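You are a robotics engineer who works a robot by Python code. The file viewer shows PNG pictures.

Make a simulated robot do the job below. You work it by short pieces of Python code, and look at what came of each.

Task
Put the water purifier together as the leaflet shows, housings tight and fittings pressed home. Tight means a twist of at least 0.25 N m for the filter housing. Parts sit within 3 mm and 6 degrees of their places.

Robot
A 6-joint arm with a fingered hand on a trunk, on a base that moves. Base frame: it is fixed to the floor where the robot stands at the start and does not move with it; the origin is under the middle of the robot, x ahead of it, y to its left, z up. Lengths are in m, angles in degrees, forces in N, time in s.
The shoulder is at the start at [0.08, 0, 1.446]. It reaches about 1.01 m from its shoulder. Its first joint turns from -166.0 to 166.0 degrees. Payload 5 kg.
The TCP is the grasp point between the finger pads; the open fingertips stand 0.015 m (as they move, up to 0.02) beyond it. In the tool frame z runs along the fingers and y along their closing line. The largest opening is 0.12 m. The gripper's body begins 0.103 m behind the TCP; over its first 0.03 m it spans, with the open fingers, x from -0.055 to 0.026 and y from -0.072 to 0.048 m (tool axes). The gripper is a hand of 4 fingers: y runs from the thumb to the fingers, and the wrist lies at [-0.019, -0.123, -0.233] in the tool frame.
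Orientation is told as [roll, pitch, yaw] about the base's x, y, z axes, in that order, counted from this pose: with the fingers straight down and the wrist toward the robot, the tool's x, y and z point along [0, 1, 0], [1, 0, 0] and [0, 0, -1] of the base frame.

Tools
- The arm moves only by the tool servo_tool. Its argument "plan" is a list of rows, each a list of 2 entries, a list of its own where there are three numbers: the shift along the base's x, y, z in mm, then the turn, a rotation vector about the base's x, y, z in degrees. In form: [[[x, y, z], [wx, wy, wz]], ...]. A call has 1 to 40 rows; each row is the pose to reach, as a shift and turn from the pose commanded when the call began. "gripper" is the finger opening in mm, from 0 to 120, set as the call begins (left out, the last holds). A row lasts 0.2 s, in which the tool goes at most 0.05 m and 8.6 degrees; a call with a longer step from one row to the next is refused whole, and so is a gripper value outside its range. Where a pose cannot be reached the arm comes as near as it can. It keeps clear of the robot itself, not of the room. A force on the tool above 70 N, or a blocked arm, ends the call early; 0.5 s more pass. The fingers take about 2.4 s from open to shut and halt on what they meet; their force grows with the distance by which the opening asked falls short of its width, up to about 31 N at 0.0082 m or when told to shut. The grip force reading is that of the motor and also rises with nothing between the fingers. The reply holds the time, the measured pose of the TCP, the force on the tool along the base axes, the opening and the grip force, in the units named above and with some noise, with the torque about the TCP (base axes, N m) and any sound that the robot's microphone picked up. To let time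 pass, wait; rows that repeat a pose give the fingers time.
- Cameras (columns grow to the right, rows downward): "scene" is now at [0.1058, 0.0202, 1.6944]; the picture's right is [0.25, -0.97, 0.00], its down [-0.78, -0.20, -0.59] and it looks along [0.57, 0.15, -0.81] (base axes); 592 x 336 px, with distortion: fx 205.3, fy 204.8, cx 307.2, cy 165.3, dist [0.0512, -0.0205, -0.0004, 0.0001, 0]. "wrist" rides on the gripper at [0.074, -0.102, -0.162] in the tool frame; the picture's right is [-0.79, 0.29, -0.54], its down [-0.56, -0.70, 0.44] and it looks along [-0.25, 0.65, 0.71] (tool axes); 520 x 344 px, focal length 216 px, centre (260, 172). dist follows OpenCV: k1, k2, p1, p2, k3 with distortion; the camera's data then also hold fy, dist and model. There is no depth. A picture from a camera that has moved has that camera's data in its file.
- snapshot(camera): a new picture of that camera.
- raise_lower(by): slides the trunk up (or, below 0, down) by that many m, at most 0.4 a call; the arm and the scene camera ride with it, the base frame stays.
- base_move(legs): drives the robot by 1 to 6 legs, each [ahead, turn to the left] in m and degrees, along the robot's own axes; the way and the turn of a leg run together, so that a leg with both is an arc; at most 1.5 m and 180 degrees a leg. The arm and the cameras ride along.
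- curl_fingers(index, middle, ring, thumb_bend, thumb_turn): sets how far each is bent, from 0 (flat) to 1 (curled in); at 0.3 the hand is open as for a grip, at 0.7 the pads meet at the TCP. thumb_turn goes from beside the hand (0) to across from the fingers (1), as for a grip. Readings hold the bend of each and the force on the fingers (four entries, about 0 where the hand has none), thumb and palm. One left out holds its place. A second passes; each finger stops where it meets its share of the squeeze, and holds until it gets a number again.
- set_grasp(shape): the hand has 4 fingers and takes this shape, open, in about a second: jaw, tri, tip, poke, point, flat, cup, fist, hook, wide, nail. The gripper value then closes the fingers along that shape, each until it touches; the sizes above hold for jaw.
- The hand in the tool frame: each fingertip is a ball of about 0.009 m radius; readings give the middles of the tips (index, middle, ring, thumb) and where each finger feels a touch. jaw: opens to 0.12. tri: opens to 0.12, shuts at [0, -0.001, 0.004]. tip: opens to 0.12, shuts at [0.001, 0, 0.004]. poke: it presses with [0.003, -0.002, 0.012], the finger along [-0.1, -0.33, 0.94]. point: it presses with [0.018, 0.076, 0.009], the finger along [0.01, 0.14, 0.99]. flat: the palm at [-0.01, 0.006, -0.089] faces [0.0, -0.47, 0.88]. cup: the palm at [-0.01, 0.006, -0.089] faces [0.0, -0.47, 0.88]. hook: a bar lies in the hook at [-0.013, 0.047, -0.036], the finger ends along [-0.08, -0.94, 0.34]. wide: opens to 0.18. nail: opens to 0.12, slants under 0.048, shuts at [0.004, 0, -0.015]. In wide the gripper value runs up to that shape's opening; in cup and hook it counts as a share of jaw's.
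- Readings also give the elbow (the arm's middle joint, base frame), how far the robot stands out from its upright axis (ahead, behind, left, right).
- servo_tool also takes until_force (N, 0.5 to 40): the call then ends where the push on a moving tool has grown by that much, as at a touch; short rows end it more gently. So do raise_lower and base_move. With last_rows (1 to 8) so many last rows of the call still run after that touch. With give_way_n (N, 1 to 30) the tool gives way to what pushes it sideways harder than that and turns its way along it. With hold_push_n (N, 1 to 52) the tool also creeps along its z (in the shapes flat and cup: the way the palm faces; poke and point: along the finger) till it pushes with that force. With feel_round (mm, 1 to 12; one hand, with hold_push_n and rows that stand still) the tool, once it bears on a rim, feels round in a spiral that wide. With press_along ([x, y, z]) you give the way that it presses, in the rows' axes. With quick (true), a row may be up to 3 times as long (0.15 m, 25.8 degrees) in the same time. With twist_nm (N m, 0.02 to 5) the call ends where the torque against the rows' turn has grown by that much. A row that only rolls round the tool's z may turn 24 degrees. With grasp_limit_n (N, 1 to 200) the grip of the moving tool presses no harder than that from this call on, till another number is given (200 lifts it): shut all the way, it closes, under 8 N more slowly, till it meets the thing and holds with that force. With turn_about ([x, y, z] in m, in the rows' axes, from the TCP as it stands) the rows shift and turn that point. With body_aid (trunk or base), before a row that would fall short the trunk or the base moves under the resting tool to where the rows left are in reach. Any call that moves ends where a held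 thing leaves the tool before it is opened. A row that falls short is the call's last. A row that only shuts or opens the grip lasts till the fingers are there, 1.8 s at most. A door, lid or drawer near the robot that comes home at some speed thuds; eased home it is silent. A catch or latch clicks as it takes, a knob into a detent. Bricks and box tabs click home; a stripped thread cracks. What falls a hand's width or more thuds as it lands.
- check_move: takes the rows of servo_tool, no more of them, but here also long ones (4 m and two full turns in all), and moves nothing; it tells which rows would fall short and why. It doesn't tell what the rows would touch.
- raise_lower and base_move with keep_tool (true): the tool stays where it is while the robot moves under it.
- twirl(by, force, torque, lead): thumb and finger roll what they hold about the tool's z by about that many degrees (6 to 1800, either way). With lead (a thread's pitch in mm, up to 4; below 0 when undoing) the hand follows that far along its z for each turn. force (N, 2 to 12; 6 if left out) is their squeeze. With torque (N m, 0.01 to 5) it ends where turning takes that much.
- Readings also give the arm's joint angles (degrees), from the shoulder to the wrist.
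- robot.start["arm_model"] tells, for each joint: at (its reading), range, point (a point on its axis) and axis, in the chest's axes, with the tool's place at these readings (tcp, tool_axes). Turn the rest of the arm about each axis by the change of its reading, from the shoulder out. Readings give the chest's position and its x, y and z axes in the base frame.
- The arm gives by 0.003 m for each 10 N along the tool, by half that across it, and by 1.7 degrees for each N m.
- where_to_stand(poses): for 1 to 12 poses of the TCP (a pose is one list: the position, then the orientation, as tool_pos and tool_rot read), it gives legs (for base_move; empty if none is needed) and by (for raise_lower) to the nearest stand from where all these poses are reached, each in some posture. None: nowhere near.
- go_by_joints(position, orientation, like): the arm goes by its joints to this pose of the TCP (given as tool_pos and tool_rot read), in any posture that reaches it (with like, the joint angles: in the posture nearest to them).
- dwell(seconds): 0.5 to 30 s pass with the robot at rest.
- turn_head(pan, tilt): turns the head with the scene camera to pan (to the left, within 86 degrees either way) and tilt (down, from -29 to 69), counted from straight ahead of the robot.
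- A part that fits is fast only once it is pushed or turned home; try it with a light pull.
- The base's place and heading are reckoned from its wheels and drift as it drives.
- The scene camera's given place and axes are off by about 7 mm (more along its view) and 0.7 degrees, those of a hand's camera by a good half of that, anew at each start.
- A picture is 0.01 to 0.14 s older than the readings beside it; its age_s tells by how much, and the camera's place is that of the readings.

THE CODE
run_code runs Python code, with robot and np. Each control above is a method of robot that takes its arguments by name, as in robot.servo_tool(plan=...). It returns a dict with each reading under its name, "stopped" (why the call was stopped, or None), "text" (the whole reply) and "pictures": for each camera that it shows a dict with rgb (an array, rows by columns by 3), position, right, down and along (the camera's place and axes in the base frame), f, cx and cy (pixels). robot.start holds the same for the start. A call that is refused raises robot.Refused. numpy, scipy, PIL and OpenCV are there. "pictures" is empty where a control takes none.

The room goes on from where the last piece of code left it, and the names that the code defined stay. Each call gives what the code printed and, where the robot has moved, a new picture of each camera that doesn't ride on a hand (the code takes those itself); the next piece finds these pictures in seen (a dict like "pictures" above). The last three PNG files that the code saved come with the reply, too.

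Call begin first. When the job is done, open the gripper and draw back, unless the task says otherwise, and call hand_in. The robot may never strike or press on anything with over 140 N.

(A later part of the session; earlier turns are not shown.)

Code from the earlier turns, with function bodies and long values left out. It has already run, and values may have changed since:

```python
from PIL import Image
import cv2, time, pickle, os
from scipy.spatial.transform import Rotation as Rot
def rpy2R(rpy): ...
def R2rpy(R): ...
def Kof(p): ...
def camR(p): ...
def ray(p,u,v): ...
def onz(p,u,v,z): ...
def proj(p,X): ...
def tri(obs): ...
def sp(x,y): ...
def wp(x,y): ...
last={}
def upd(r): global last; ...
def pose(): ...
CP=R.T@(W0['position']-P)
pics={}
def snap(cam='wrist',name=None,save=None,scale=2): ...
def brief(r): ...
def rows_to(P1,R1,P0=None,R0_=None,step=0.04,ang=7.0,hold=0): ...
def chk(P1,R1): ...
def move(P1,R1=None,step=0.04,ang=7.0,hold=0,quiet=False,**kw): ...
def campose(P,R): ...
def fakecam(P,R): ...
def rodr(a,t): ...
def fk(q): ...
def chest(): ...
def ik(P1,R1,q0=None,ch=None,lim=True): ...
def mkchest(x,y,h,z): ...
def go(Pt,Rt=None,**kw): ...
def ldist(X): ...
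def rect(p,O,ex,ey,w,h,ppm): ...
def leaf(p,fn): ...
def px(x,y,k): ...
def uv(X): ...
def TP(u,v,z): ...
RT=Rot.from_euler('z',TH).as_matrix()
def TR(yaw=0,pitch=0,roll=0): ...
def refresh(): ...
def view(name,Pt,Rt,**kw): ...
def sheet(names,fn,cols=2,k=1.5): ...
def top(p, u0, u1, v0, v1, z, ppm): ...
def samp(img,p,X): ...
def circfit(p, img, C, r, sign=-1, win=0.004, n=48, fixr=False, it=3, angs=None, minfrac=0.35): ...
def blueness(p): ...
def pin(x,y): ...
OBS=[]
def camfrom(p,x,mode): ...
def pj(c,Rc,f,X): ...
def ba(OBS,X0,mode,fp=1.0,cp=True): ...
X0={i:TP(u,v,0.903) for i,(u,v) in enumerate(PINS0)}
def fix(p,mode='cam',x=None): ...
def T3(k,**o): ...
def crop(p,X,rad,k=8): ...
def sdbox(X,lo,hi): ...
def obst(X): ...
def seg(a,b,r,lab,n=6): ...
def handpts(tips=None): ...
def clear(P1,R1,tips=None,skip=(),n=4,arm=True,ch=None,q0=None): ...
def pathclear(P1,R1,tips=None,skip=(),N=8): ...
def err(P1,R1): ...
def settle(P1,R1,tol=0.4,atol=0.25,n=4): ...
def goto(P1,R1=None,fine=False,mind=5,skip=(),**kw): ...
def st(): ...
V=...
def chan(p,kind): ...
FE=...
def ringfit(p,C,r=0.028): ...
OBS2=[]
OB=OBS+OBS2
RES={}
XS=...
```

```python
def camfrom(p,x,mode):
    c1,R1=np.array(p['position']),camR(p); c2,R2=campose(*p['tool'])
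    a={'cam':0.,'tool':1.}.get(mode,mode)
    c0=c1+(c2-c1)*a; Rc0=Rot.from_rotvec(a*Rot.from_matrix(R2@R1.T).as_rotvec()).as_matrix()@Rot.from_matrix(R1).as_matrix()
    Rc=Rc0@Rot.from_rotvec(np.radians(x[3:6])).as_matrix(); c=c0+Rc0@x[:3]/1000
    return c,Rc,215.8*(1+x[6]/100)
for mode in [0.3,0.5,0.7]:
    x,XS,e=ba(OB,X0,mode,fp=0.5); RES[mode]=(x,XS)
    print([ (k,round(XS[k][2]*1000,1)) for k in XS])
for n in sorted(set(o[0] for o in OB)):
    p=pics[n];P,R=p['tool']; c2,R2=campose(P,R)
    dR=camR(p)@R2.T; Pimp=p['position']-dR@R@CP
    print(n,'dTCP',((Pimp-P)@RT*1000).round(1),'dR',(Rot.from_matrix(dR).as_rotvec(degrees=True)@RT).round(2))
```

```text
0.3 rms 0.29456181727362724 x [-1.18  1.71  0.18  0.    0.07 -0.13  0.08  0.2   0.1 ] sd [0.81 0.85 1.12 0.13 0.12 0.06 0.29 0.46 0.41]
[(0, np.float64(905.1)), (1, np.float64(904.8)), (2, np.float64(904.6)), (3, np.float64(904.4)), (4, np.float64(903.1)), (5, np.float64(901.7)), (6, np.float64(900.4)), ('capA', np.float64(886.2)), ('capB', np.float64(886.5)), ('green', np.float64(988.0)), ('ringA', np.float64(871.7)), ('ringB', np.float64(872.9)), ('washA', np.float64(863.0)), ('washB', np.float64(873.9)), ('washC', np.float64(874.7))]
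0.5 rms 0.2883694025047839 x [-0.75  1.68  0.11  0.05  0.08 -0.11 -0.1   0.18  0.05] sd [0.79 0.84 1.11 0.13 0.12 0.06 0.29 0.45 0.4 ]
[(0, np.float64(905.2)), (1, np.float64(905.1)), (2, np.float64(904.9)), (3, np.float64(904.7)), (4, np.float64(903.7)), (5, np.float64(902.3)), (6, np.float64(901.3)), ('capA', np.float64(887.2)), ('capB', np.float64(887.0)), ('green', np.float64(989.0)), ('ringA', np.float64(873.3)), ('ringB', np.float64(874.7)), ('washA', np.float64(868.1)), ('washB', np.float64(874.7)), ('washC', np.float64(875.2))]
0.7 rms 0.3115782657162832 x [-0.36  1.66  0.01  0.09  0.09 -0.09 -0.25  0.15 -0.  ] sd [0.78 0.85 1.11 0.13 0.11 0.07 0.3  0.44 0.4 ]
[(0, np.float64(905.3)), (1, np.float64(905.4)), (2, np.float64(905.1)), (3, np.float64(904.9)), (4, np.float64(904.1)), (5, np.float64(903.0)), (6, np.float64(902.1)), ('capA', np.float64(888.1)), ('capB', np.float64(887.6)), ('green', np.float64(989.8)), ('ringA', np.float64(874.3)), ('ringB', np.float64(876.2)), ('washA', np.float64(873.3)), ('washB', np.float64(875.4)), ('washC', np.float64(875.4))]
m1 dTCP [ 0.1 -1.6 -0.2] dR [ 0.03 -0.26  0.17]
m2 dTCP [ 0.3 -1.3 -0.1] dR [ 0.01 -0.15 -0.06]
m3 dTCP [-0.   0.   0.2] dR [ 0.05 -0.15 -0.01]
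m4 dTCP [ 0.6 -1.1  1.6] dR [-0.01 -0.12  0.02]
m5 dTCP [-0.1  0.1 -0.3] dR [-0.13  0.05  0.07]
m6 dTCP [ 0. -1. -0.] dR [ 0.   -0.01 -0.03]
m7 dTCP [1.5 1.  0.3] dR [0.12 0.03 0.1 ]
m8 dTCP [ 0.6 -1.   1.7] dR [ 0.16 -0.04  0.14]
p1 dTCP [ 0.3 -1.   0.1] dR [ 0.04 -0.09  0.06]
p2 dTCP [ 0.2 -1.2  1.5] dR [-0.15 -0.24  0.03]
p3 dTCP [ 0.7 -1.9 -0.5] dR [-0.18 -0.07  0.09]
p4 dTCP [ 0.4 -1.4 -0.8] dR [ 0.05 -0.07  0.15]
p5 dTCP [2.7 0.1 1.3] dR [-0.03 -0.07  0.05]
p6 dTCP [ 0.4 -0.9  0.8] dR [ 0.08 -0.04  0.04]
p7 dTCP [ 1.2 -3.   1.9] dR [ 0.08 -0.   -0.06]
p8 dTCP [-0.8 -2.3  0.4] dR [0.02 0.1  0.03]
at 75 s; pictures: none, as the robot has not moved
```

```python
names=sorted(set(o[0] for o in OB))
CP=np.mean([pics[n]['tool'][1].T@(pics[n]['position']-pics[n]['tool'][0]) for n in names],0)
CR=Rot.from_matrix([pics[n]['tool'][1].T@camR(pics[n]) for n in names]).mean().as_matrix()
XC,XS,e=ba(OB,X0,0.5,fp=0.3)
def fix(p,mode=0.5,x=None):
    x=XC if x is None else x
    c,Rc,f=camfrom(p,x,mode)
    c0,Rc0,_=camfrom(p,np.zeros(7),mode); Rt=Rc0@CR.T
    return dict(rgb=p['rgb'],position=c,right=Rc[:,0],down=Rc[:,1],along=Rc[:,2],f=f,cx=260+x[7],cy=172+x[8],tool=(c0-Rt@CP,Rt),tips=p.get('tips'))
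def look(name=None):
    p=snap(name=name); p['tips']=np.array(last['fingertips']); return fix(p)
for k in XS: print(k,(uv(XS[k])*1000).round(1))
goto(TP(0.68,0.62,1.11),TR(20))
def grip(w,n=1,**kw):
    return upd(robot.servo_tool(plan=[[[0,0,0],[0,0,0]]]*n,gripper=float(w),**kw))
upd(robot.set_grasp(shape='nail'))
TIPS={}; ims=[]
for w in [90,70,58,48,36,24,12,0]:
    r=grip(w); r=refresh(); TIPS['nail',w]=np.array(r['fingertips']); print(w,r['width'],r['fingertips'],r['bend'])
    if w in (70,58,48,36,24,12):
        p=look(); P,R=p['tool']; c=crop(p,P+R@[0,0,-0.015],60,4.3).copy(); q0=proj(p,P+R@[0,0,-0.015])[0]
        for t in (p['tips'][0],p['tips'][3],np.zeros(3)):
            q=(proj(p,P+R@t)[0]-q0+60)*4.3; cv2.circle(c,tuple(q.round().astype(int)),3,(255,0,0),-1)
        ims.append(c)
Image.fromarray(np.vstack([np.hstack(ims[:3]),np.hstack(ims[3:])])).save('a.png')
```

```text
0.5 rms 0.2882315287081219 x [-1.18  1.41  0.08 -0.01  0.07 -0.11 -0.07  0.2   0.03] sd [0.76 0.8  1.   0.12 0.12 0.06 0.23 0.45 0.4 ]
0 [598.3 438.5 905.3]
1 [600.2 358.4 905.1]
2 [601.5 308.4 904.9]
3 [602.9 248.2 904.7]
4 [604.4 198.  903.7]
5 [606.  142.6 902.4]
6 [627.7  97.3 901.3]
capA [752.9 735.7 887.2]
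capB [702.1 692.3 887.1]
green [818.6 550.9 989. ]
ringA [921.3 739.5 873.2]
ringB [830.  738.4 874.7]
washA [557.8 727.5 868. ]
washB [763.3 684.9 874.8]
washC [657.2 522.  875.2]
90 0.0901 [[-0.0006, 0.0541, 0.0052], [-0.0118, -0.0044, -0.0554], [-0.0331, -0.0081, -0.0654], [0.0005, -0.0546, 0.0034]] [0.4, 0.93, 0.95, 0.4, 0.99]
70 0.0706 [[0.0003, 0.0443, 0.0027], [-0.0119, -0.0045, -0.0543], [-0.0331, -0.0081, -0.0654], [-0.0001, -0.0446, 0.0016]] [0.47, 0.93, 0.95, 0.48, 1.0]
58 0.0583 [[0.0011, 0.0377, -0.007], [-0.0119, -0.0045, -0.0543], [-0.0331, -0.0081, -0.0654], [0.0002, -0.0381, -0.0077]] [0.55, 0.93, 0.95, 0.43, 1.0]
48 0.0482 [[0.0031, 0.0329, -0.0147], [-0.012, -0.0041, -0.0564], [-0.0331, -0.0081, -0.0654], [0.0028, -0.0336, -0.0166]] [0.63, 0.93, 0.95, 0.43, 1.0]
36 0.0355 [[0.0026, 0.0274, -0.0146], [-0.0122, -0.0047, -0.0545], [-0.0331, -0.0081, -0.0654], [0.0025, -0.0282, -0.0158]] [0.7, 0.93, 0.95, 0.48, 1.0]
24 0.0235 [[0.0042, 0.0202, -0.0145], [-0.0122, -0.0041, -0.0564], [-0.0331, -0.0081, -0.0654], [0.0027, -0.0218, -0.0162]] [0.72, 0.93, 0.95, 0.48, 1.0]
12 0.012 [[0.0056, 0.0163, -0.0139], [-0.0113, -0.0034, -0.055], [-0.033, -0.0086, -0.0651], [0.0025, -0.0165, -0.0168]] [0.73, 0.93, 0.95, 0.48, 1.0]
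0 0.0001 [[0.0053, 0.0052, -0.0147], [-0.0109, -0.0042, -0.0664], [-0.0324, -0.0087, -0.0742], [0.0024, -0.0071, -0.0164]] [0.76, 0.99, 1.0, 0.55, 1.0]
at 92 s; pictures: scene, a.png
```

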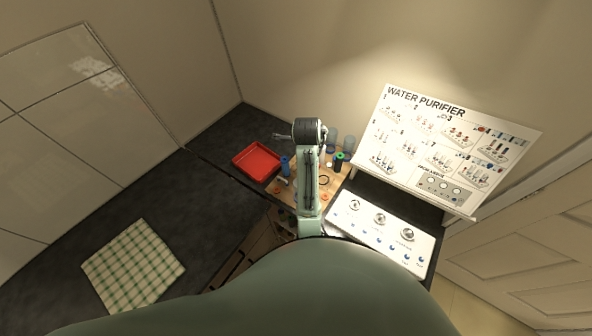

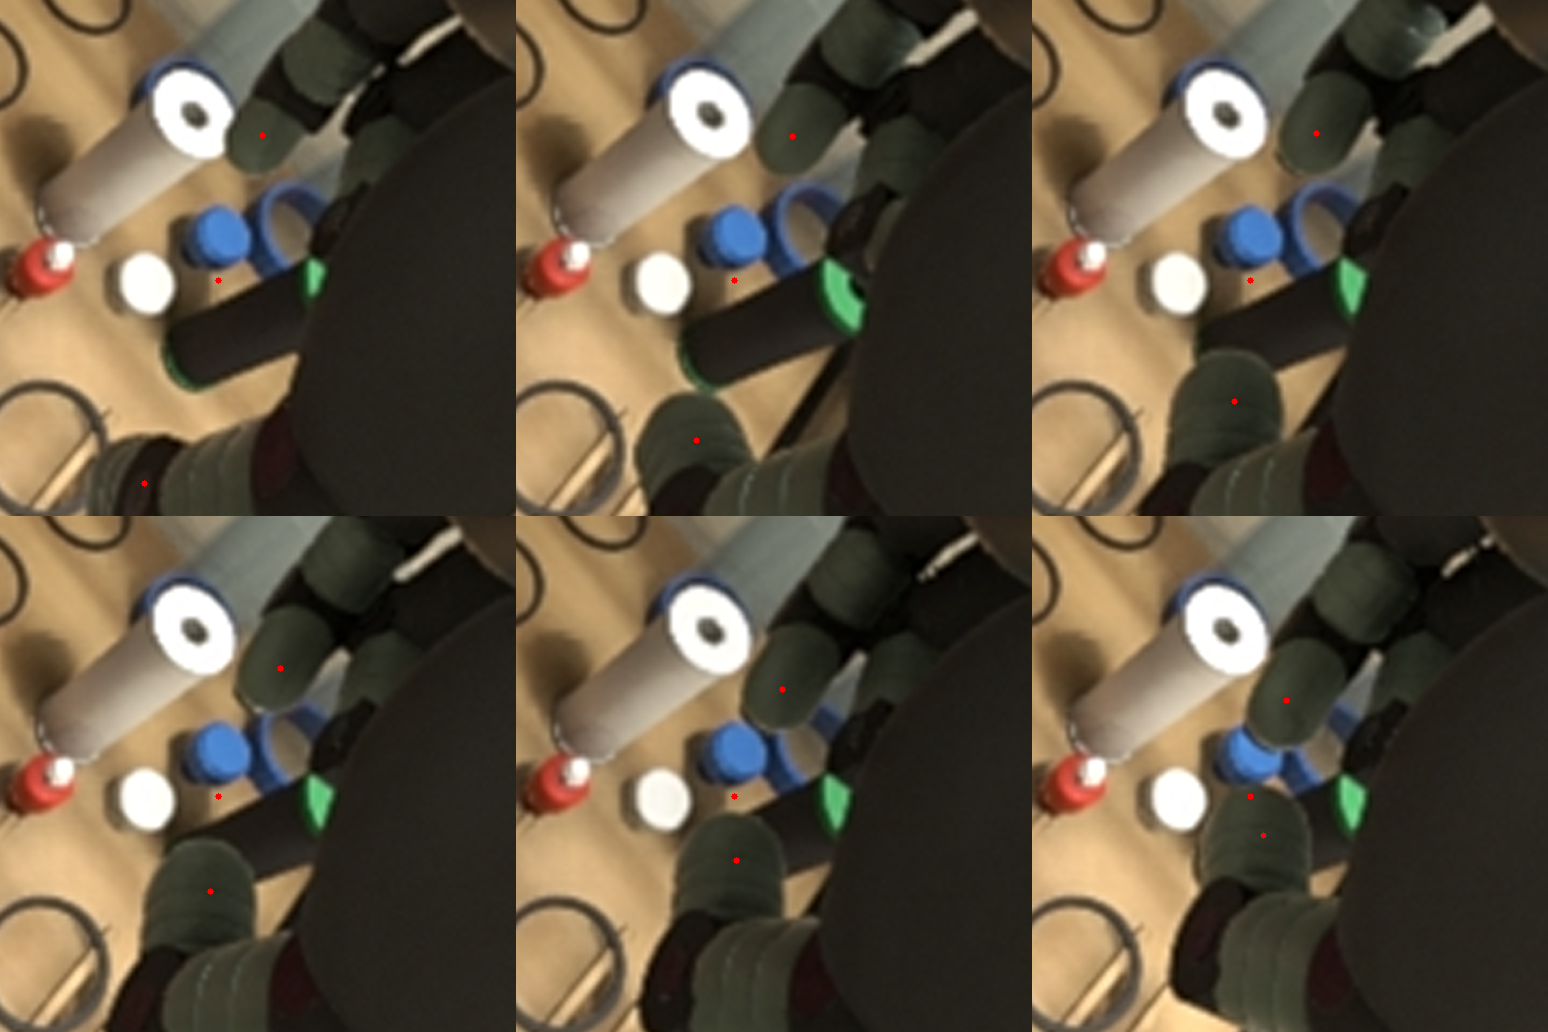

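```python
upd(robot.set_grasp(shape='tip'))
for w in [70,58,50,36,20,0]:
    r=grip(w); r=refresh(); TIPS['tip',w]=np.array(r['fingertips']); print(w,r['width'],r['fingertips'],r['bend'])
CO0=[(.6795,.3895),(.682,.280),(.685,.169)]
OBS3=[]
for i,(u,v) in enumerate(CO0):
    for n in ['m1','m2','m3','m4','m5','m6','m7','m8','p1','p2','p3']:
        p=fix(pics[n]);img=chan(p,'lum')
        o=circfit(p,img,TP(u,v,.919),0.0205,+1,win=0.003)
        if o is None: continue
        o=circfit(p,img,o[0],0.0205,+1,win=0.0015)
        if o is None or o[2]>0.25 or o[3]<0.6: continue
        o2=circfit(p,img,o[0],0.0245,-1,win=0.002,it=1)
        print(i,n,(uv(o[0])*1000).round(1),round(o[1]*1000,2),round(o[2],2),round(o[3],2),None if o2 is None else round(float(np.linalg.norm(o2[0]-o[0])+o2[1])*1000,2))
        OBS3.append((n,'col%d'%i,proj(p,o[0])[0])); X0['col%d'%i]=TP(u,v,.919)
XC,XS,e=ba(OB+OBS3,X0,0.5,fp=0.3)
for k in XS: print(k,(uv(XS[k])*1000).round(1))
```

```text
70 0.071 [[0.001, 0.0437, 0.0043], [-0.0104, -0.0038, -0.0549], [-0.0338, -0.0092, -0.0654], [-0.0002, -0.0444, 0.0039]] [0.46, 0.93, 0.95, 0.46, 1.0]
58 0.058 [[0.0007, 0.038, 0.0051], [-0.0107, -0.0037, -0.0553], [-0.0329, -0.0091, -0.0655], [0.0005, -0.0399, 0.004]] [0.5, 0.93, 0.95, 0.51, 1.0]
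50 0.0486 [[-0.0002, 0.0333, 0.0056], [-0.011, -0.0042, -0.0557], [-0.0324, -0.0079, -0.0645], [0.0001, -0.0345, 0.0031]] [0.53, 0.93, 0.95, 0.53, 1.0]
36 0.0371 [[0.0008, 0.0267, 0.0049], [-0.0116, -0.0047, -0.0548], [-0.0333, -0.0083, -0.0657], [0.0008, -0.0272, 0.0032]] [0.58, 0.93, 0.95, 0.58, 1.0]
20 0.0209 [[0.0017, 0.0188, 0.0043], [-0.0107, -0.0041, -0.0539], [-0.0333, -0.0083, -0.0657], [0.0, -0.0198, 0.0038]] [0.63, 0.93, 0.95, 0.63, 1.0]
0 0.0 [[0.0039, 0.0061, 0.0044], [-0.0102, -0.0025, -0.0666], [-0.0331, -0.0082, -0.074], [-0.0019, -0.0053, 0.0037]] [0.7, 0.99, 1.0, 0.7, 1.0]
0 m1 [680.3 390.4 919. ] 20.07 0.11 1.0 24.96
0 m2 [679.5 390.9 919. ] 20.18 0.1 1.0 24.52
0 m3 [680.3 391.2 919. ] 20.28 0.1 0.9 24.54
0 m7 [680.4 390.5 919. ] 20.11 0.18 0.92 24.83
0 m8 [679.8 391.3 919. ] 19.9 0.11 0.92 24.93
0 p1 [678.5 389.9 919. ] 20.11 0.15 1.0 24.38
0 p2 [679.4 389.9 919. ] 19.96 0.14 0.85 24.37
1 m1 [682.5 280.2 919. ] 20.1 0.19 0.9 24.32
1 m2 [682.2 280.7 919. ] 20.24 0.12 1.0 24.53
1 m3 [682.9 280.6 919. ] 20.26 0.1 0.98 24.64
1 m6 [682.6 280.1 919. ] 20.36 0.1 1.0 24.81
1 m7 [682.8 279.9 919. ] 20.22 0.2 0.73 24.69
1 m8 [682.1 280.3 919. ] 20.13 0.11 0.9 24.7
1 p1 [681.1 280.  919. ] 20.01 0.15 0.88 24.24
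2 m1 [685.2 169.8 919. ] 19.97 0.16 0.88 24.37
2 m3 [685.4 170.3 919. ] 20.17 0.11 1.0 24.97
2 m4 [685.4 169.3 919. ] 20.29 0.1 0.98 24.6
2 m5 [685.  170.1 919. ] 20.24 0.1 1.0 24.61
2 m6 [685.5 169.5 919. ] 20.24 0.09 0.69 24.24
2 m7 [685.3 169.5 919. ] 20.22 0.1 0.71 24.26
2 p1 [683.8 170.1 919. ] 19.91 0.11 0.9 24.61
0.5 rms 0.28208952707509977 x [-1.4   1.52  0.23 -0.01  0.05 -0.12 -0.02  0.06  0.09] sd [0.67 0.71 0.98 0.11 0.1  0.05 0.21 0.39 0.38]
0 [598.2 438.5 905. ]
1 [600.2 358.4 904.9]
2 [601.5 308.4 904.7]
3 [602.9 248.2 904.5]
4 [604.4 198.  903.5]
5 [606.  142.6 902.2]
6 [627.7  97.4 901.2]
capA [752.9 735.7 887. ]
capB [702.1 692.2 886.9]
col0 [679.5 390.5 919.5]
col1 [682.3 280.3 919.1]
col2 [685.3 169.7 918.6]
green [818.7 551.  988.8]
ringA [921.2 739.5 873.1]
ringB [830.  738.3 874.7]
washA [557.8 727.5 867.6]
washB [763.3 684.9 874.7]
washC [657.3 522.  875. ]
at 106 s; pictures: scene
```

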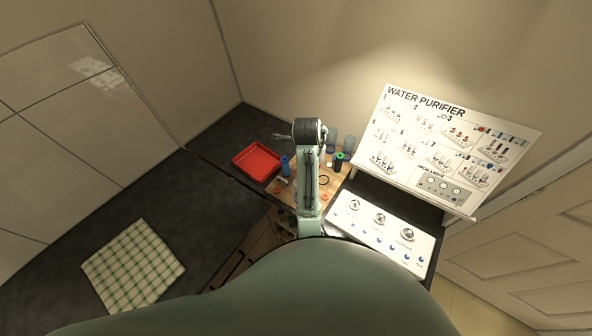

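```python
def topgrid(p,u0,u1,v0,v1,z,ppm,g=0.02):
    im=top(p,u0,u1,v0,v1,z,ppm).copy()
    for u in np.arange(np.ceil(u0/g)*g,u1,g):
        y=int(round((u1-u)*ppm)); cv2.line(im,(0,y),(6,y),(255,255,0),1); cv2.putText(im,'%d'%round(u*1000),(8,y+4),0,0.4,(255,255,0),1)
        for v in np.arange(np.ceil(v0/g)*g,v1,g):
            x=int(round((v1-v)*ppm)); cv2.circle(im,(x,y),1,(0,255,255),-1)
    for v in np.arange(np.ceil(v0/g)*g,v1,g):
        x=int(round((v1-v)*ppm)); cv2.line(im,(x,0),(x,6),(255,255,0),1); cv2.putText(im,'%d'%round(v*1000),(x-12,18),0,0.4,(255,255,0),1)
    return im
Image.fromarray(np.hstack([topgrid(fix(pics[n]),.52,.99,.48,.80,.874,2400) for n in ['p3','p4']])).save('a.png')
for n in ['m1','m2','p1','p2','p3','p7','p8']:
    print(n,[ (uv(o[0])*1000).round(1).tolist()+list(np.round(o[1:],4)) for o in [ringfit(fix(pics[n]),TP(.723,.576,.877),0.027)] if o is not None])
for nm,(u,v) in dict(ringC=(.723,.576),ringB=(.830,.738),ringA=(.921,.7395)).items():
    for yaw in [-60,-30,-15,0,15,30,45,60,90]:
        print(nm,yaw,*clear(TP(u,v,.886),TR(yaw),TIPS['tip',70],skip=['table'],n=3,ch=(chest()[0]*[1,1,0]+[0,0,1.40],chest()[1])))
```

```text
m1 [[726.0, 575.2, 877.0, np.float64(0.028), np.float64(0.4101), np.float64(0.625), np.float64(0.0051)]]
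m2 [[724.4, 572.5, 877.0, np.float64(0.0284), np.float64(0.6353), np.float64(0.6667), np.float64(0.0054)]]
p1 [[724.3, 576.6, 877.0, np.float64(0.0265), np.float64(0.6042), np.float64(0.9792), np.float64(0.006)]]
p2 [[726.5, 576.4, 877.0, np.float64(0.0271), np.float64(0.4502), np.float64(0.8125), np.float64(0.0049)]]
p3 [[727.0, 577.0, 877.0, np.float64(0.0275), np.float64(0.6911), np.float64(0.8333), np.float64(0.0052)]]
p7 [[725.0, 577.6, 877.0, np.float64(0.0268), np.float64(0.4308), np.float64(0.9375), np.float64(0.0059)]]
p8 [[724.8, 576.9, 877.0, np.float64(0.0266), np.float64(0.6829), np.float64(0.9375), np.float64(0.0061)]]
ringC -60 [(-3, 'tapS', 'fore'), (3, 'u2b', 'thumb'), (18, 'tap', 'fore')] [ -22.   24.    0.   85.  -40. -112.   87.]
ringC -30 [(-11, 'u2b', 'thumb'), (-2, 'tapS', 'fore'), (7, 'hC', 'wrist')] [-20.  15.   0.  98. -35. -97.  60.]
ringC -15 [(1, 'u2b', 'thumb'), (3, 'tapS', 'fore'), (7, 'green', 'f0')] [-18.  12.   0. 103. -28. -90.  46.]
ringC 0 [(5, 'tapS', 'fore'), (8, 'tap', 'wrist'), (14, 'u2b', 'thumb')] [-14.  10.   0. 106. -20. -84.  30.]
ringC 15 [(10, 'tap', 'wrist'), (13, 'hC', 'cam'), (14, 'tapS', 'fore')] [-10.   8.   0. 108.  -9. -80.  13.]
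ringC 30 [(8, 'red', 'f0'), (13, 'green', 'f2'), (13, 'hC', 'cam')] [ -6.   9.   0. 107.   3. -79.  -4.]
ringC 45 [(-4, 'tap', 'cam'), (1, 'tapS', 'cam'), (2, 'red', 'f0')] [ -2.  10.   0. 105.  14. -81. -22.]
ringC 60 [(-4, 'tap', 'cam'), (8, 'red', 'f0'), (10, 'tapS', 'cam')] [  2.  13.   0. 101.  24. -86. -38.]
ringC 90 [(-21, 'leaflet', 'wrist'), (12, 'red', 'f2'), (15, 'leg', 'wrist')] [  4.  21.   0.  89.  36. -98. -66.]
ringB -60 [(7, 'white', 'f2'), (18, 'hA', 'f0'), (39, 'capA', 'f2')] [nan nan nan nan nan nan nan]
ringB -30 [(6, 'white', 'palm'), (17, 'capA', 'thumb'), (26, 'hA', 'f0')] [-25.  46.   0.  46. -36. -83.  76.]
ringB -15 [(8, 'capA', 'thumb'), (11, 'white', 'palm'), (27, 'hA', 'f2')] [-24.  40.   0.  58. -32. -78.  59.]
ringB 0 [(4, 'capA', 'thumb'), (15, 'white', 'palm'), (16, 'tapS', 'fore')] [-21.  36.   0.  65. -24. -73.  42.]
ringB 15 [(7, 'capA', 'thumb'), (9, 'tapS', 'fore'), (9, 'white', 'palm')] [-18.  34.   0.  69. -15. -68.  24.]
ringB 30 [(-1, 'white', 'palm'), (7, 'tapS', 'fore'), (13, 'tap', 'fore')] [-15.  33.   0.  69.  -3. -66.   5.]
ringB 45 [(-4, 'white', 'palm'), (12, 'tapS', 'fore'), (15, 'tap', 'fore')] [-12.  35.   0.  67.   9. -66. -14.]
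ringB 60 [(0, 'white', 'palm'), (22, 'tap', 'fore'), (23, 'hA', 'palm')] [-10.  38.   0.  62.  19. -68. -33.]
ringB 90 [(-2, 'white', 'thumb'), (6, 'hA', 'wrist'), (24, 'leaflet', 'fore')] [ -7.  50.   0.  39.  34. -73. -69.]
ringA -60 [(-6, 'hA', 'f2'), (-5, 'wall', 'f0'), (54, 'white', 'palm')] [nan nan nan nan nan nan nan]
ringA -30 [(-25, 'wall', 'f0'), (-9, 'hA', 'palm'), (50, 'white', 'palm')] [nan nan nan nan nan nan nan]
ringA -15 [(-29, 'wall', 'f0'), (-4, 'hA', 'palm'), (40, 'white', 'palm')] [nan nan nan nan nan nan nan]
ringA 0 [(-30, 'wall', 'f0'), (-2, 'hA', 'palm'), (36, 'white', 'palm')] [-16.  53.   0.  32. -25. -56.  45.]
ringA 15 [(-26, 'wall', 'f0'), (-7, 'hA', 'palm'), (28, 'white', 'wrist')] [-14.  50.   0.  39. -14. -54.  23.]
ringA 30 [(-22, 'wall', 'f2'), (-20, 'hA', 'palm'), (26, 'white', 'wrist')] [-11.  50.   0.  39.  -0. -52.   1.]
ringA 45 [(-26, 'hA', 'palm'), (-24, 'wall', 'f2'), (31, 'white', 'wrist')] [ -8.  53.   0.  32.  13. -50. -22.]
ringA 60 [(-24, 'wall', 'palm'), (-22, 'hA', 'palm'), (20, 'leaflet', 'fore')] [nan nan nan nan nan nan nan]
ringA 90 [(-23, 'wall', 'wrist'), (-16, 'hA', 'thumb'), (10, 'leaflet', 'fore')] [nan nan nan nan nan nan nan]
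at 106 s; pictures: a.png
```

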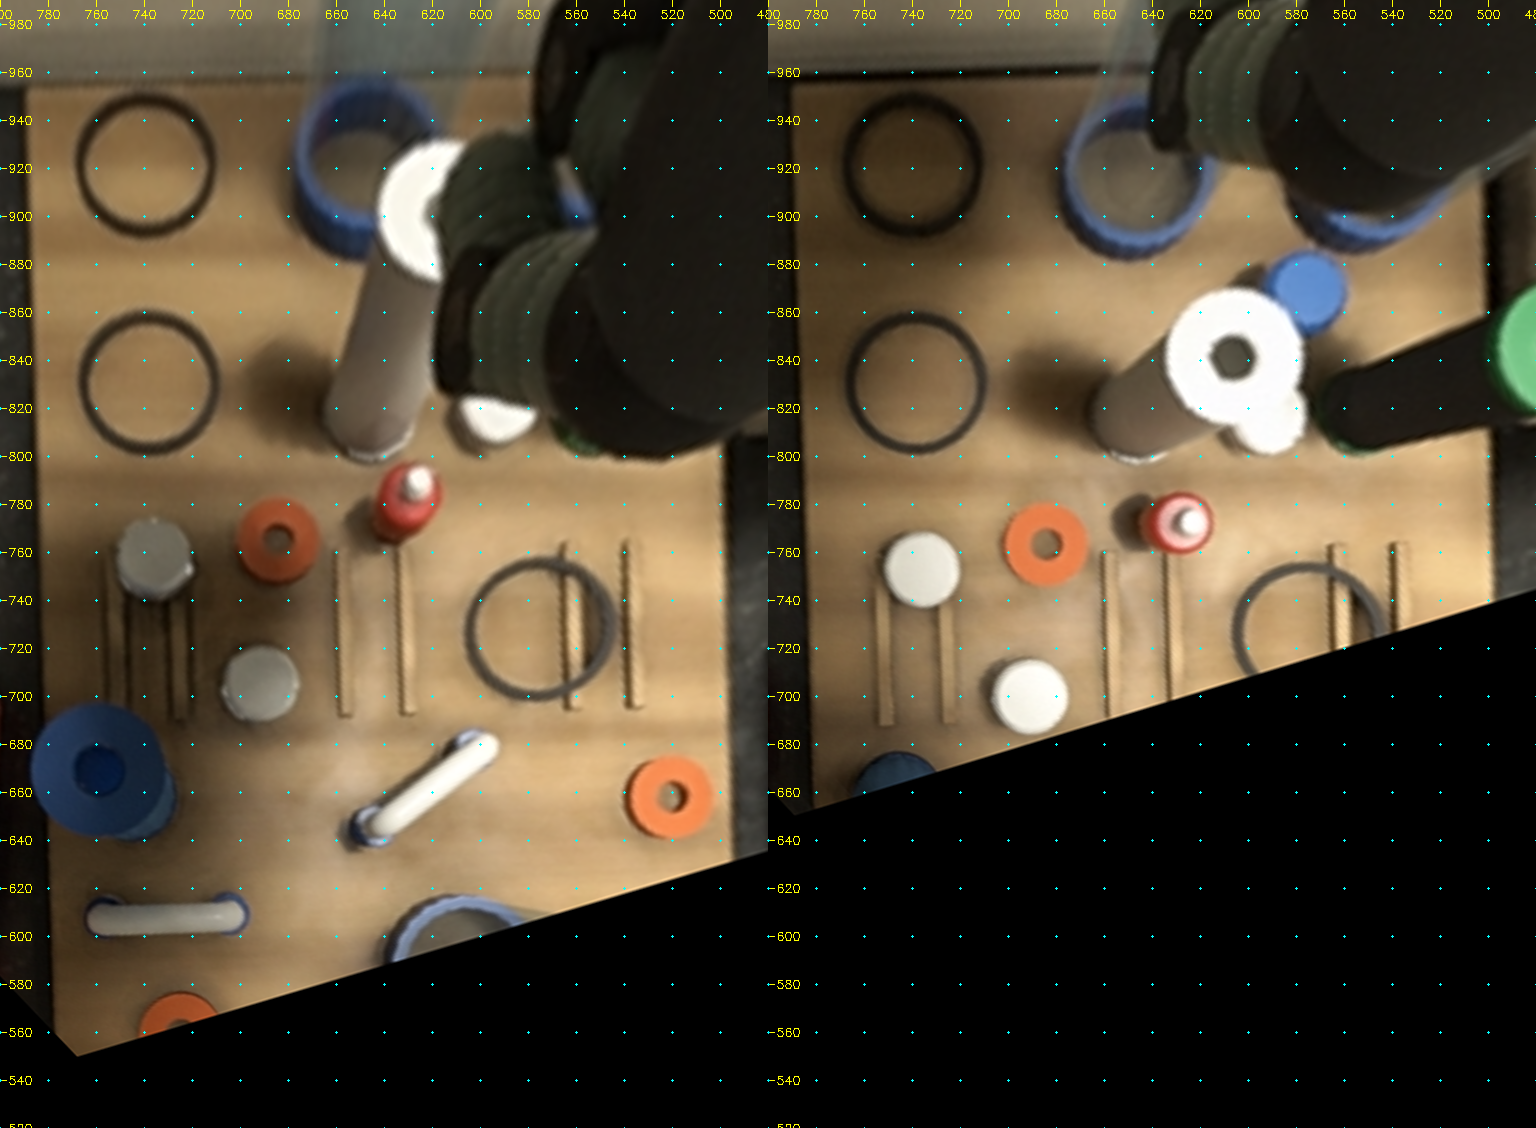

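```python
grip(70)
upd(robot.turn_head(pan=-10,tilt=45))
def overlay(p,S,k=4,box=None):
    im=cv2.resize(p['rgb'],None,fx=k,fy=k,interpolation=cv2.INTER_CUBIC)
    for X,r_ in S:
        q=(proj(p,X)[0]+.5)*k-.5; d=(X-p['position'])@p['along']
        cv2.circle(im,tuple(q.round().astype(int)),int(r_/d*p['f']*k),(255,255,0),1)
    return im
outs=[]
for Pt,Rt in [(TP(0.66,0.50,1.25),TR(60,-55)),(TP(0.72,0.40,1.33),TR(10,-70))]:
    print(clear(Pt,Rt)); print(chk(Pt,Rt)[:200])
```

```text
([(166, 'leaflet', 'thumb'), (181, 'tap', 'thumb'), (189, 'tapS', 'thumb'), (210, 'leg', 'thumb')], array([ 30.,   1.,   0., 136.,  77., -75., -41.]))
every row is in reach
fingertips at the last pose, as now bent (base frame): [[0.825, 0.224, 1.284], [0.771, 0.168, 1.279], [0.776, 0.144, 1.28], [0.783, 0.192, 1.211]]
([(151, 'leaflet', 'thumb'), (216, 'wall', 'f0'), (248, 'leg', 'thumb'), (249, 'tapS', 'cam')], array([ 15.,  -9.,   0., 149.,  10., -34.,  -6.]))
would fall short: row 6, 7, 8, 9, 10, 11 (row 6: joint 3 at its end (1 is at the shoulder); short by 0.026 m and 6.0 degrees; the last pose is in reach with the trunk moved by 0.05 m; with body_aid th
at 111 s; pictures: scene
```

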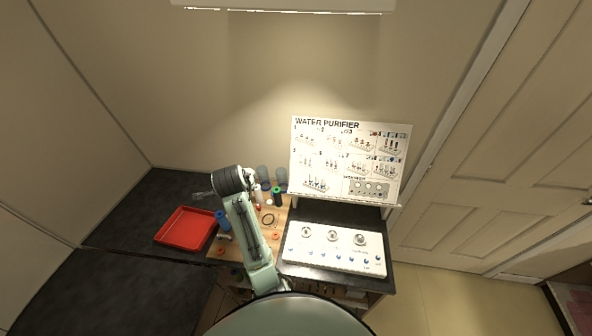

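```python
def showhand(fn,k=5):
    p=robot.snapshot(camera='scene')['pictures']['scene'];P,R=pose()
    S=[(P+R@a,r_) for a,r_,l in handpts()]
    q=proj(p,P+R@[0,-0.05,-0.12])[0]
    a=cv2.resize(p['rgb'],None,fx=k,fy=k,interpolation=cv2.INTER_CUBIC); b=overlay(p,S,k)
    x0,y0=int(max(0,q[0]-80)*k),int(max(0,q[1]-80)*k)
    Image.fromarray(np.hstack([a[y0:y0+160*k,x0:x0+160*k],b[y0:y0+160*k,x0:x0+160*k]])).save(fn); return p
for Pt,Rt in [(TP(0.66,0.55,1.30),TR(90,-50,0)),(TP(0.62,0.55,1.33),TR(80,-60,30)),(TP(0.62,0.55,1.33),TR(80,-60,-30))]:
    c=seen['scene']['position']-(Pt+Rt@[0,-.05,-.1]); print(clear(Pt,Rt,n=2),Rt.T@c,chk(Pt,Rt)[:120])
goto(TP(0.66,0.50,1.25),TR(60,-55)); showhand('a.png')
```

```text
([(166, 'leaflet', 'fore'), (179, 'manifold', 'upper')], array([ 23.,  24.,   0., 119.,  91., -94., -37.])) [ 0.3779  0.2267 -0.3542] every row is in reach
fingertips at the last pose, as now bent (base frame): [[0.834, 0.282, 1.331], [0.814, 0.206, 1.33
([(120, 'leaflet', 'fore'), (179, 'manifold', 'upper')], array([ 21.,  24.,   0., 111., 108., -94., -29.])) [ 0.4776  0.2493 -0.1431] every row is in reach
fingertips at the last pose, as now bent (base frame): [[0.796, 0.291, 1.366], [0.795, 0.214, 1.34
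([(230, 'leaflet', 'thumb'), (247, 'tapS', 'fore')], array([ 18.,  -2.,   0., 151.,  63., -63., -43.])) [ 0.0283  0.2493 -0.4352] would fall short: row 6, 7, 8, 9, 10, 11 (row 6: joint 3 at its end (1 is at the shoulder); short by 0.023 m and 7.0 deg
at 113 s; pictures: scene, a.png
```

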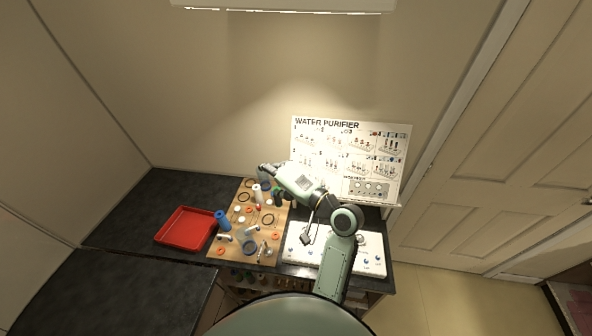

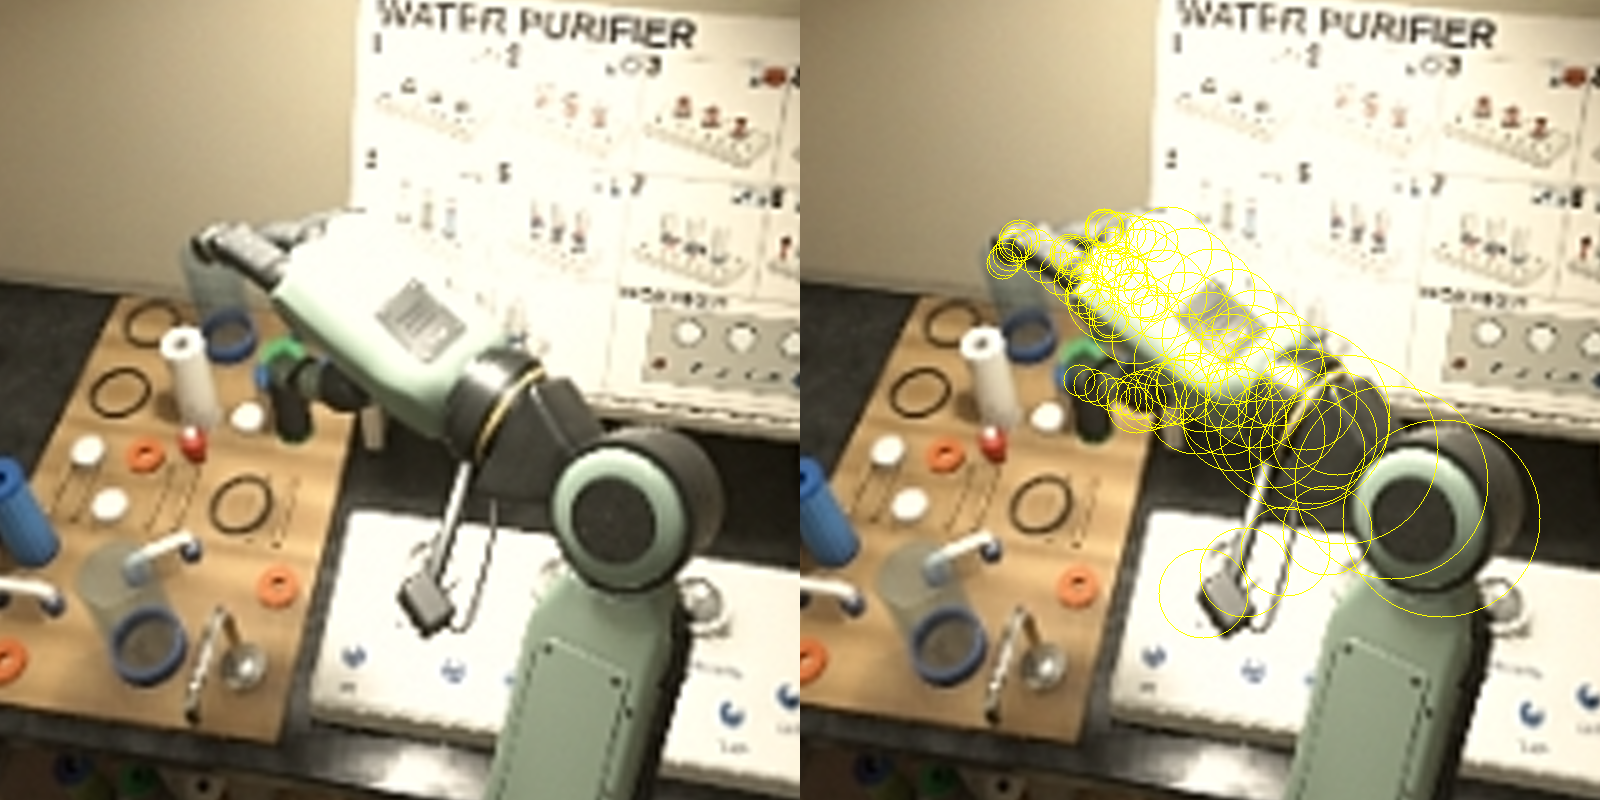

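```python
goto(TP(0.62,0.55,1.33),TR(80,-60,30))
p=showhand('a.png')
def prof(p,ppm=2600):
    P,R=pose(); return rect(p,P+R@np.array([0,-0.16,-0.26]),R[:,1],R[:,2],0.27,0.29,ppm)
def gridprof(im,ppm=2600):
    im=im.copy()
    for y in np.arange(-0.16,0.11,0.02):
        for z in np.arange(-0.26,0.03,0.02):
            cv2.circle(im,(int((y+.16)*ppm),int((z+.26)*ppm)),2 if abs(y)<1e-6 or abs(z)<1e-6 else 1,(255,0,0),-1)
    for t in np.array(last['fingertips'])[[0,3]]: cv2.circle(im,(int((t[1]+.16)*ppm),int((t[2]+.26)*ppm)),int(.009*ppm),(255,255,0),1)
    return im
ims=[gridprof(prof(p))]
upd(robot.set_grasp(shape='nail'))
for w in [56,44]:
    grip(w);refresh(); print(last['fingertips']); ims.append(gridprof(prof(robot.snapshot(camera='scene')['pictures']['scene'])))
Image.fromarray(np.hstack(ims)).save('b.png')
```

```text
[[0.0007, 0.0369, -0.0076], [-0.0112, -0.004, -0.0566], [-0.033, -0.0073, -0.0648], [0.0007, -0.0379, -0.0103]]
[[0.0031, 0.0311, -0.0149], [-0.0127, -0.0041, -0.055], [-0.033, -0.0073, -0.0648], [0.0014, -0.0323, -0.0163]]
at 121 s; pictures: scene, a.png
```

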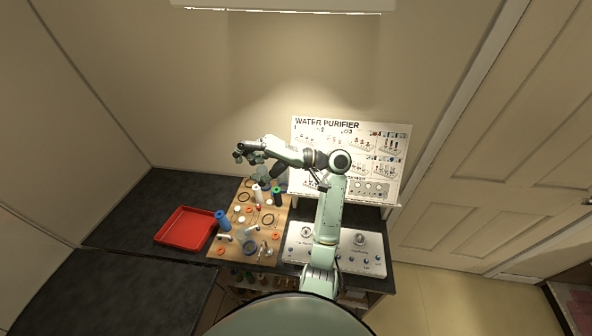

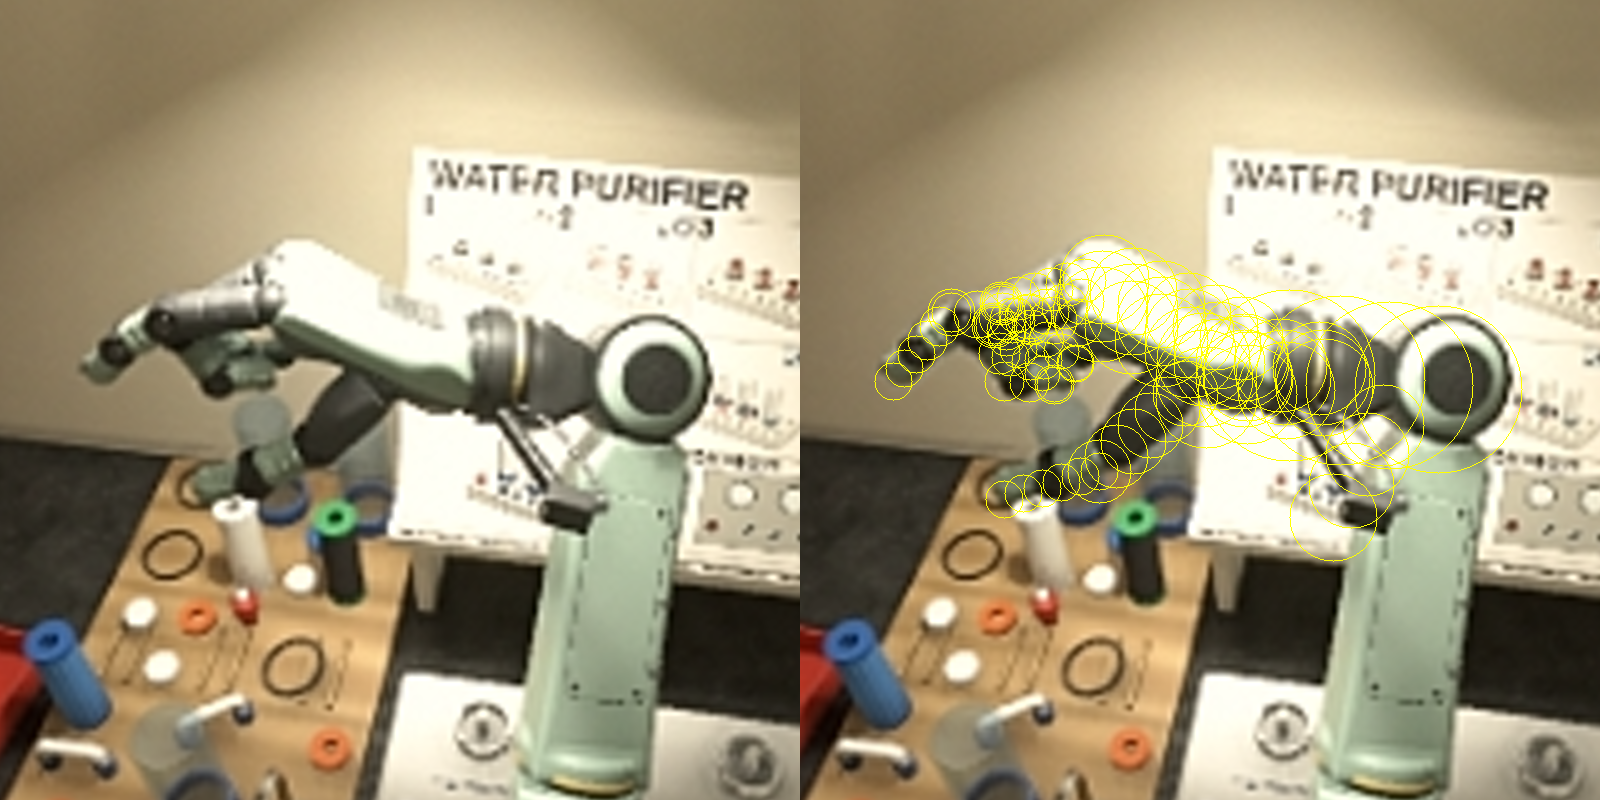

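View /workdir/runs/start0/b.png

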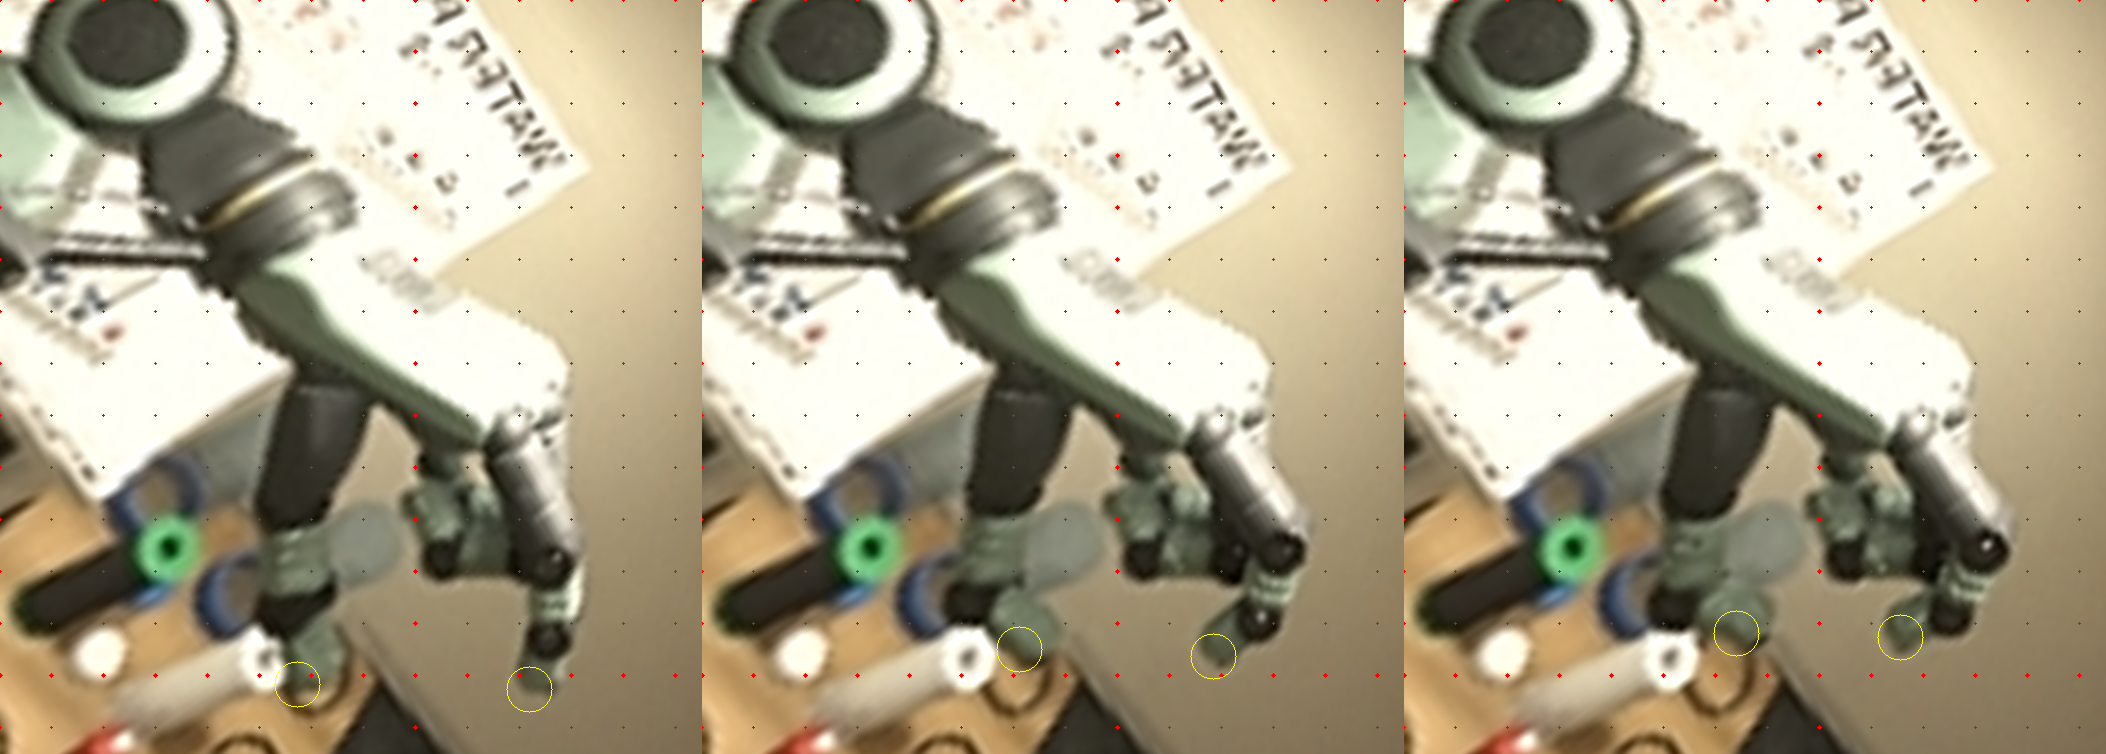

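```python
def handpts(tips=None):
    tips=np.array(last['fingertips'] if tips is None else tips); S=[]
    def sl(t): return np.radians(8+62*np.clip((0.003-t[2])/0.018,0,1))
    for i,x in enumerate([0.012,-0.013,-0.040]):
        t=tips[i];k=np.array([x,0.030,-0.09])
        if t[2]>-0.035:
            a=sl(t); d=t+0.019*np.array([0,np.sin(a),-np.cos(a)])
            m=np.array([(x+t[0])/2,max(0.55*d[1]+0.028,0.04),-0.043])
            S+=seg(k,m,0.012,'f%d'%i)+seg(m,d,0.010,'f%d'%i,4)+seg(d,t,0.0092,'f%d'%i,4)
        else:
            m=np.array([x,0.039,-0.04]); S+=seg((x,0.003,-0.038),t,0.011,'f%d'%i,3)+seg((x,0.003,-0.038),m,0.011,'f%d'%i,4)+seg(k,m,0.012,'f%d'%i)
    t=tips[3]
    if t[1]<0.005:
        a=sl(t)+0.15; d=t+0.022*np.array([0,-np.sin(a),-np.cos(a)]); m=np.array([t[0],0.6*d[1]-0.018,-0.052])
    else: d=np.array([0.02,0,-0.03]); m=np.array([0.01,-0.03,-0.055])
    S+=seg((0,-0.035,-0.11),m,0.017,'thumb')+seg(m,d,0.0125,'thumb',4)+seg(d,t,0.0105,'thumb',4)
    for x in [-0.04,-0.015,0.009]:
        S+=seg((x,0.026,-0.103),(x,-0.045,-0.142),0.02,'palm')+seg((x*.8,-0.035,-0.125),(x*.5-.01,-0.065,-0.16),0.022,'palm',4)
    S+=seg((-0.019,-0.07,-0.165),(-0.019,-0.10,-0.205),0.034,'wrist',3)+seg((-0.03,-0.123,-0.233),(-0.008,-0.123,-0.233),0.04,'wrist',2)+seg(CP,CP+[0,-.01,-.01],0.019,'cam',2)+seg(CP,(0,-0.075,-0.165),0.008,'cam',6)
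    return S
import inspect
def clear(P1,R1,tips=None,skip=(),n=4,arm=True,ch=None,q0=None):
    S=handpts(tips); X=np.array([P1+R1@a for a,_,_ in S]); rr=[b for _,b,_ in S]; lab=[c for _,_,c in S]; q=None
    if arm:
        q,e=ik(P1,R1,lim=False,ch=ch,q0=q0); c,C=chest() if ch is None else ch; pts={k:c+C@v for k,v in fk(q)[2].items()}
        A=seg(pts[1],pts[3],0.06,'upper',8)+seg(pts[3],pts[5],0.043,'fore',10)
        X=np.vstack([X,[a for a,_,_ in A]]);rr+=[b for _,b,_ in A];lab+=[c for _,_,c in A]
        if e>1: q=q*np.nan
    D=obst(X@RT); rr=np.array(rr); out=[]
    for k,d in D.items():
        if k in skip: continue
        j=(d-rr).argmin(); out.append((round(float((d-rr)[j])*1000),k,lab[j]))
    return sorted(out)[:n],(None if q is None else q.round(0))
upd(robot.set_grasp(shape='tip')); grip(70)
upd(robot.turn_head(pan=0,tilt=55))
goto(TP(0.68,0.52,1.18),TR(30,-15))
r=upd(robot.raise_lower(by=0.06,keep_tool=True))
goto(TP(0.60,0.40,1.06),TR(20,-12)); look('t1')
goto(TP(0.58,0.44,1.03),TR(55,-20),mind=15); look('t2')
sheet(['t1','t2'],'a.png',1,2.5)
```

```text
NOT MOVED would fall short: row 5 (row 5: the arm would meet the robot's body; short by 0.04 m and 2.0 degrees; no clear posture reaches the last pose from here; it does with the base -0.1 m ahead and 0.0 to the left; it does with the tool turned by [1.0, 15.0, 0.0] degrees about the base axes; with body_aid the robot looks for a place from which the rows are in reach)
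fingertips at the last pose, as now bent (base frame): [[0.752, 0.137, 1.064], [0.692, 0.128, 1.113], [0.685, 0.107, 1.123], [0.665, 0.141, 1.047]]
Traceback (most recent call last):
  File "code35", line 39, in <module>
    goto(TP(0.60,0.40,1.06),TR(20,-12)); look('t1')
    ~~~~^^^^^^^^^^^^^^^^^^^^^^^^^^^^^^^
  File "code24", line 67, in goto
    r=go(P1,R1,quiet=True,**kw)
  File "code7", line 6, in go
    print('NOT MOVED',t); raise RuntimeError('unreachable')
                          ^^^^^^^^^^^^^^^^^^^^^^^^^^^^^^^^^
RuntimeError: unreachable
at 129 s; pictures: scene
```

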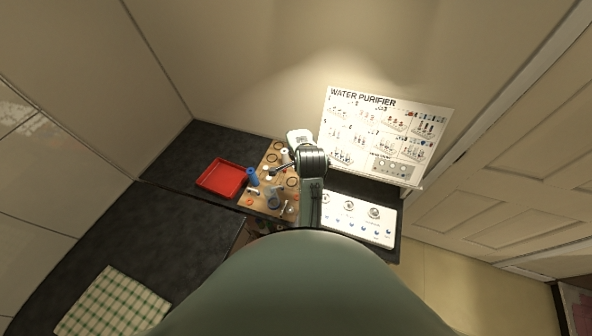

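```python
goto(TP(0.66,0.43,1.10),TR(30,0)); look('t1')
goto(TP(0.65,0.43,1.05),TR(45,0),mind=15); look('t2')
sheet(['t1','t2'],'a.png',1,2.5)
```

```text
at 133 s; pictures: scene, a.png
```

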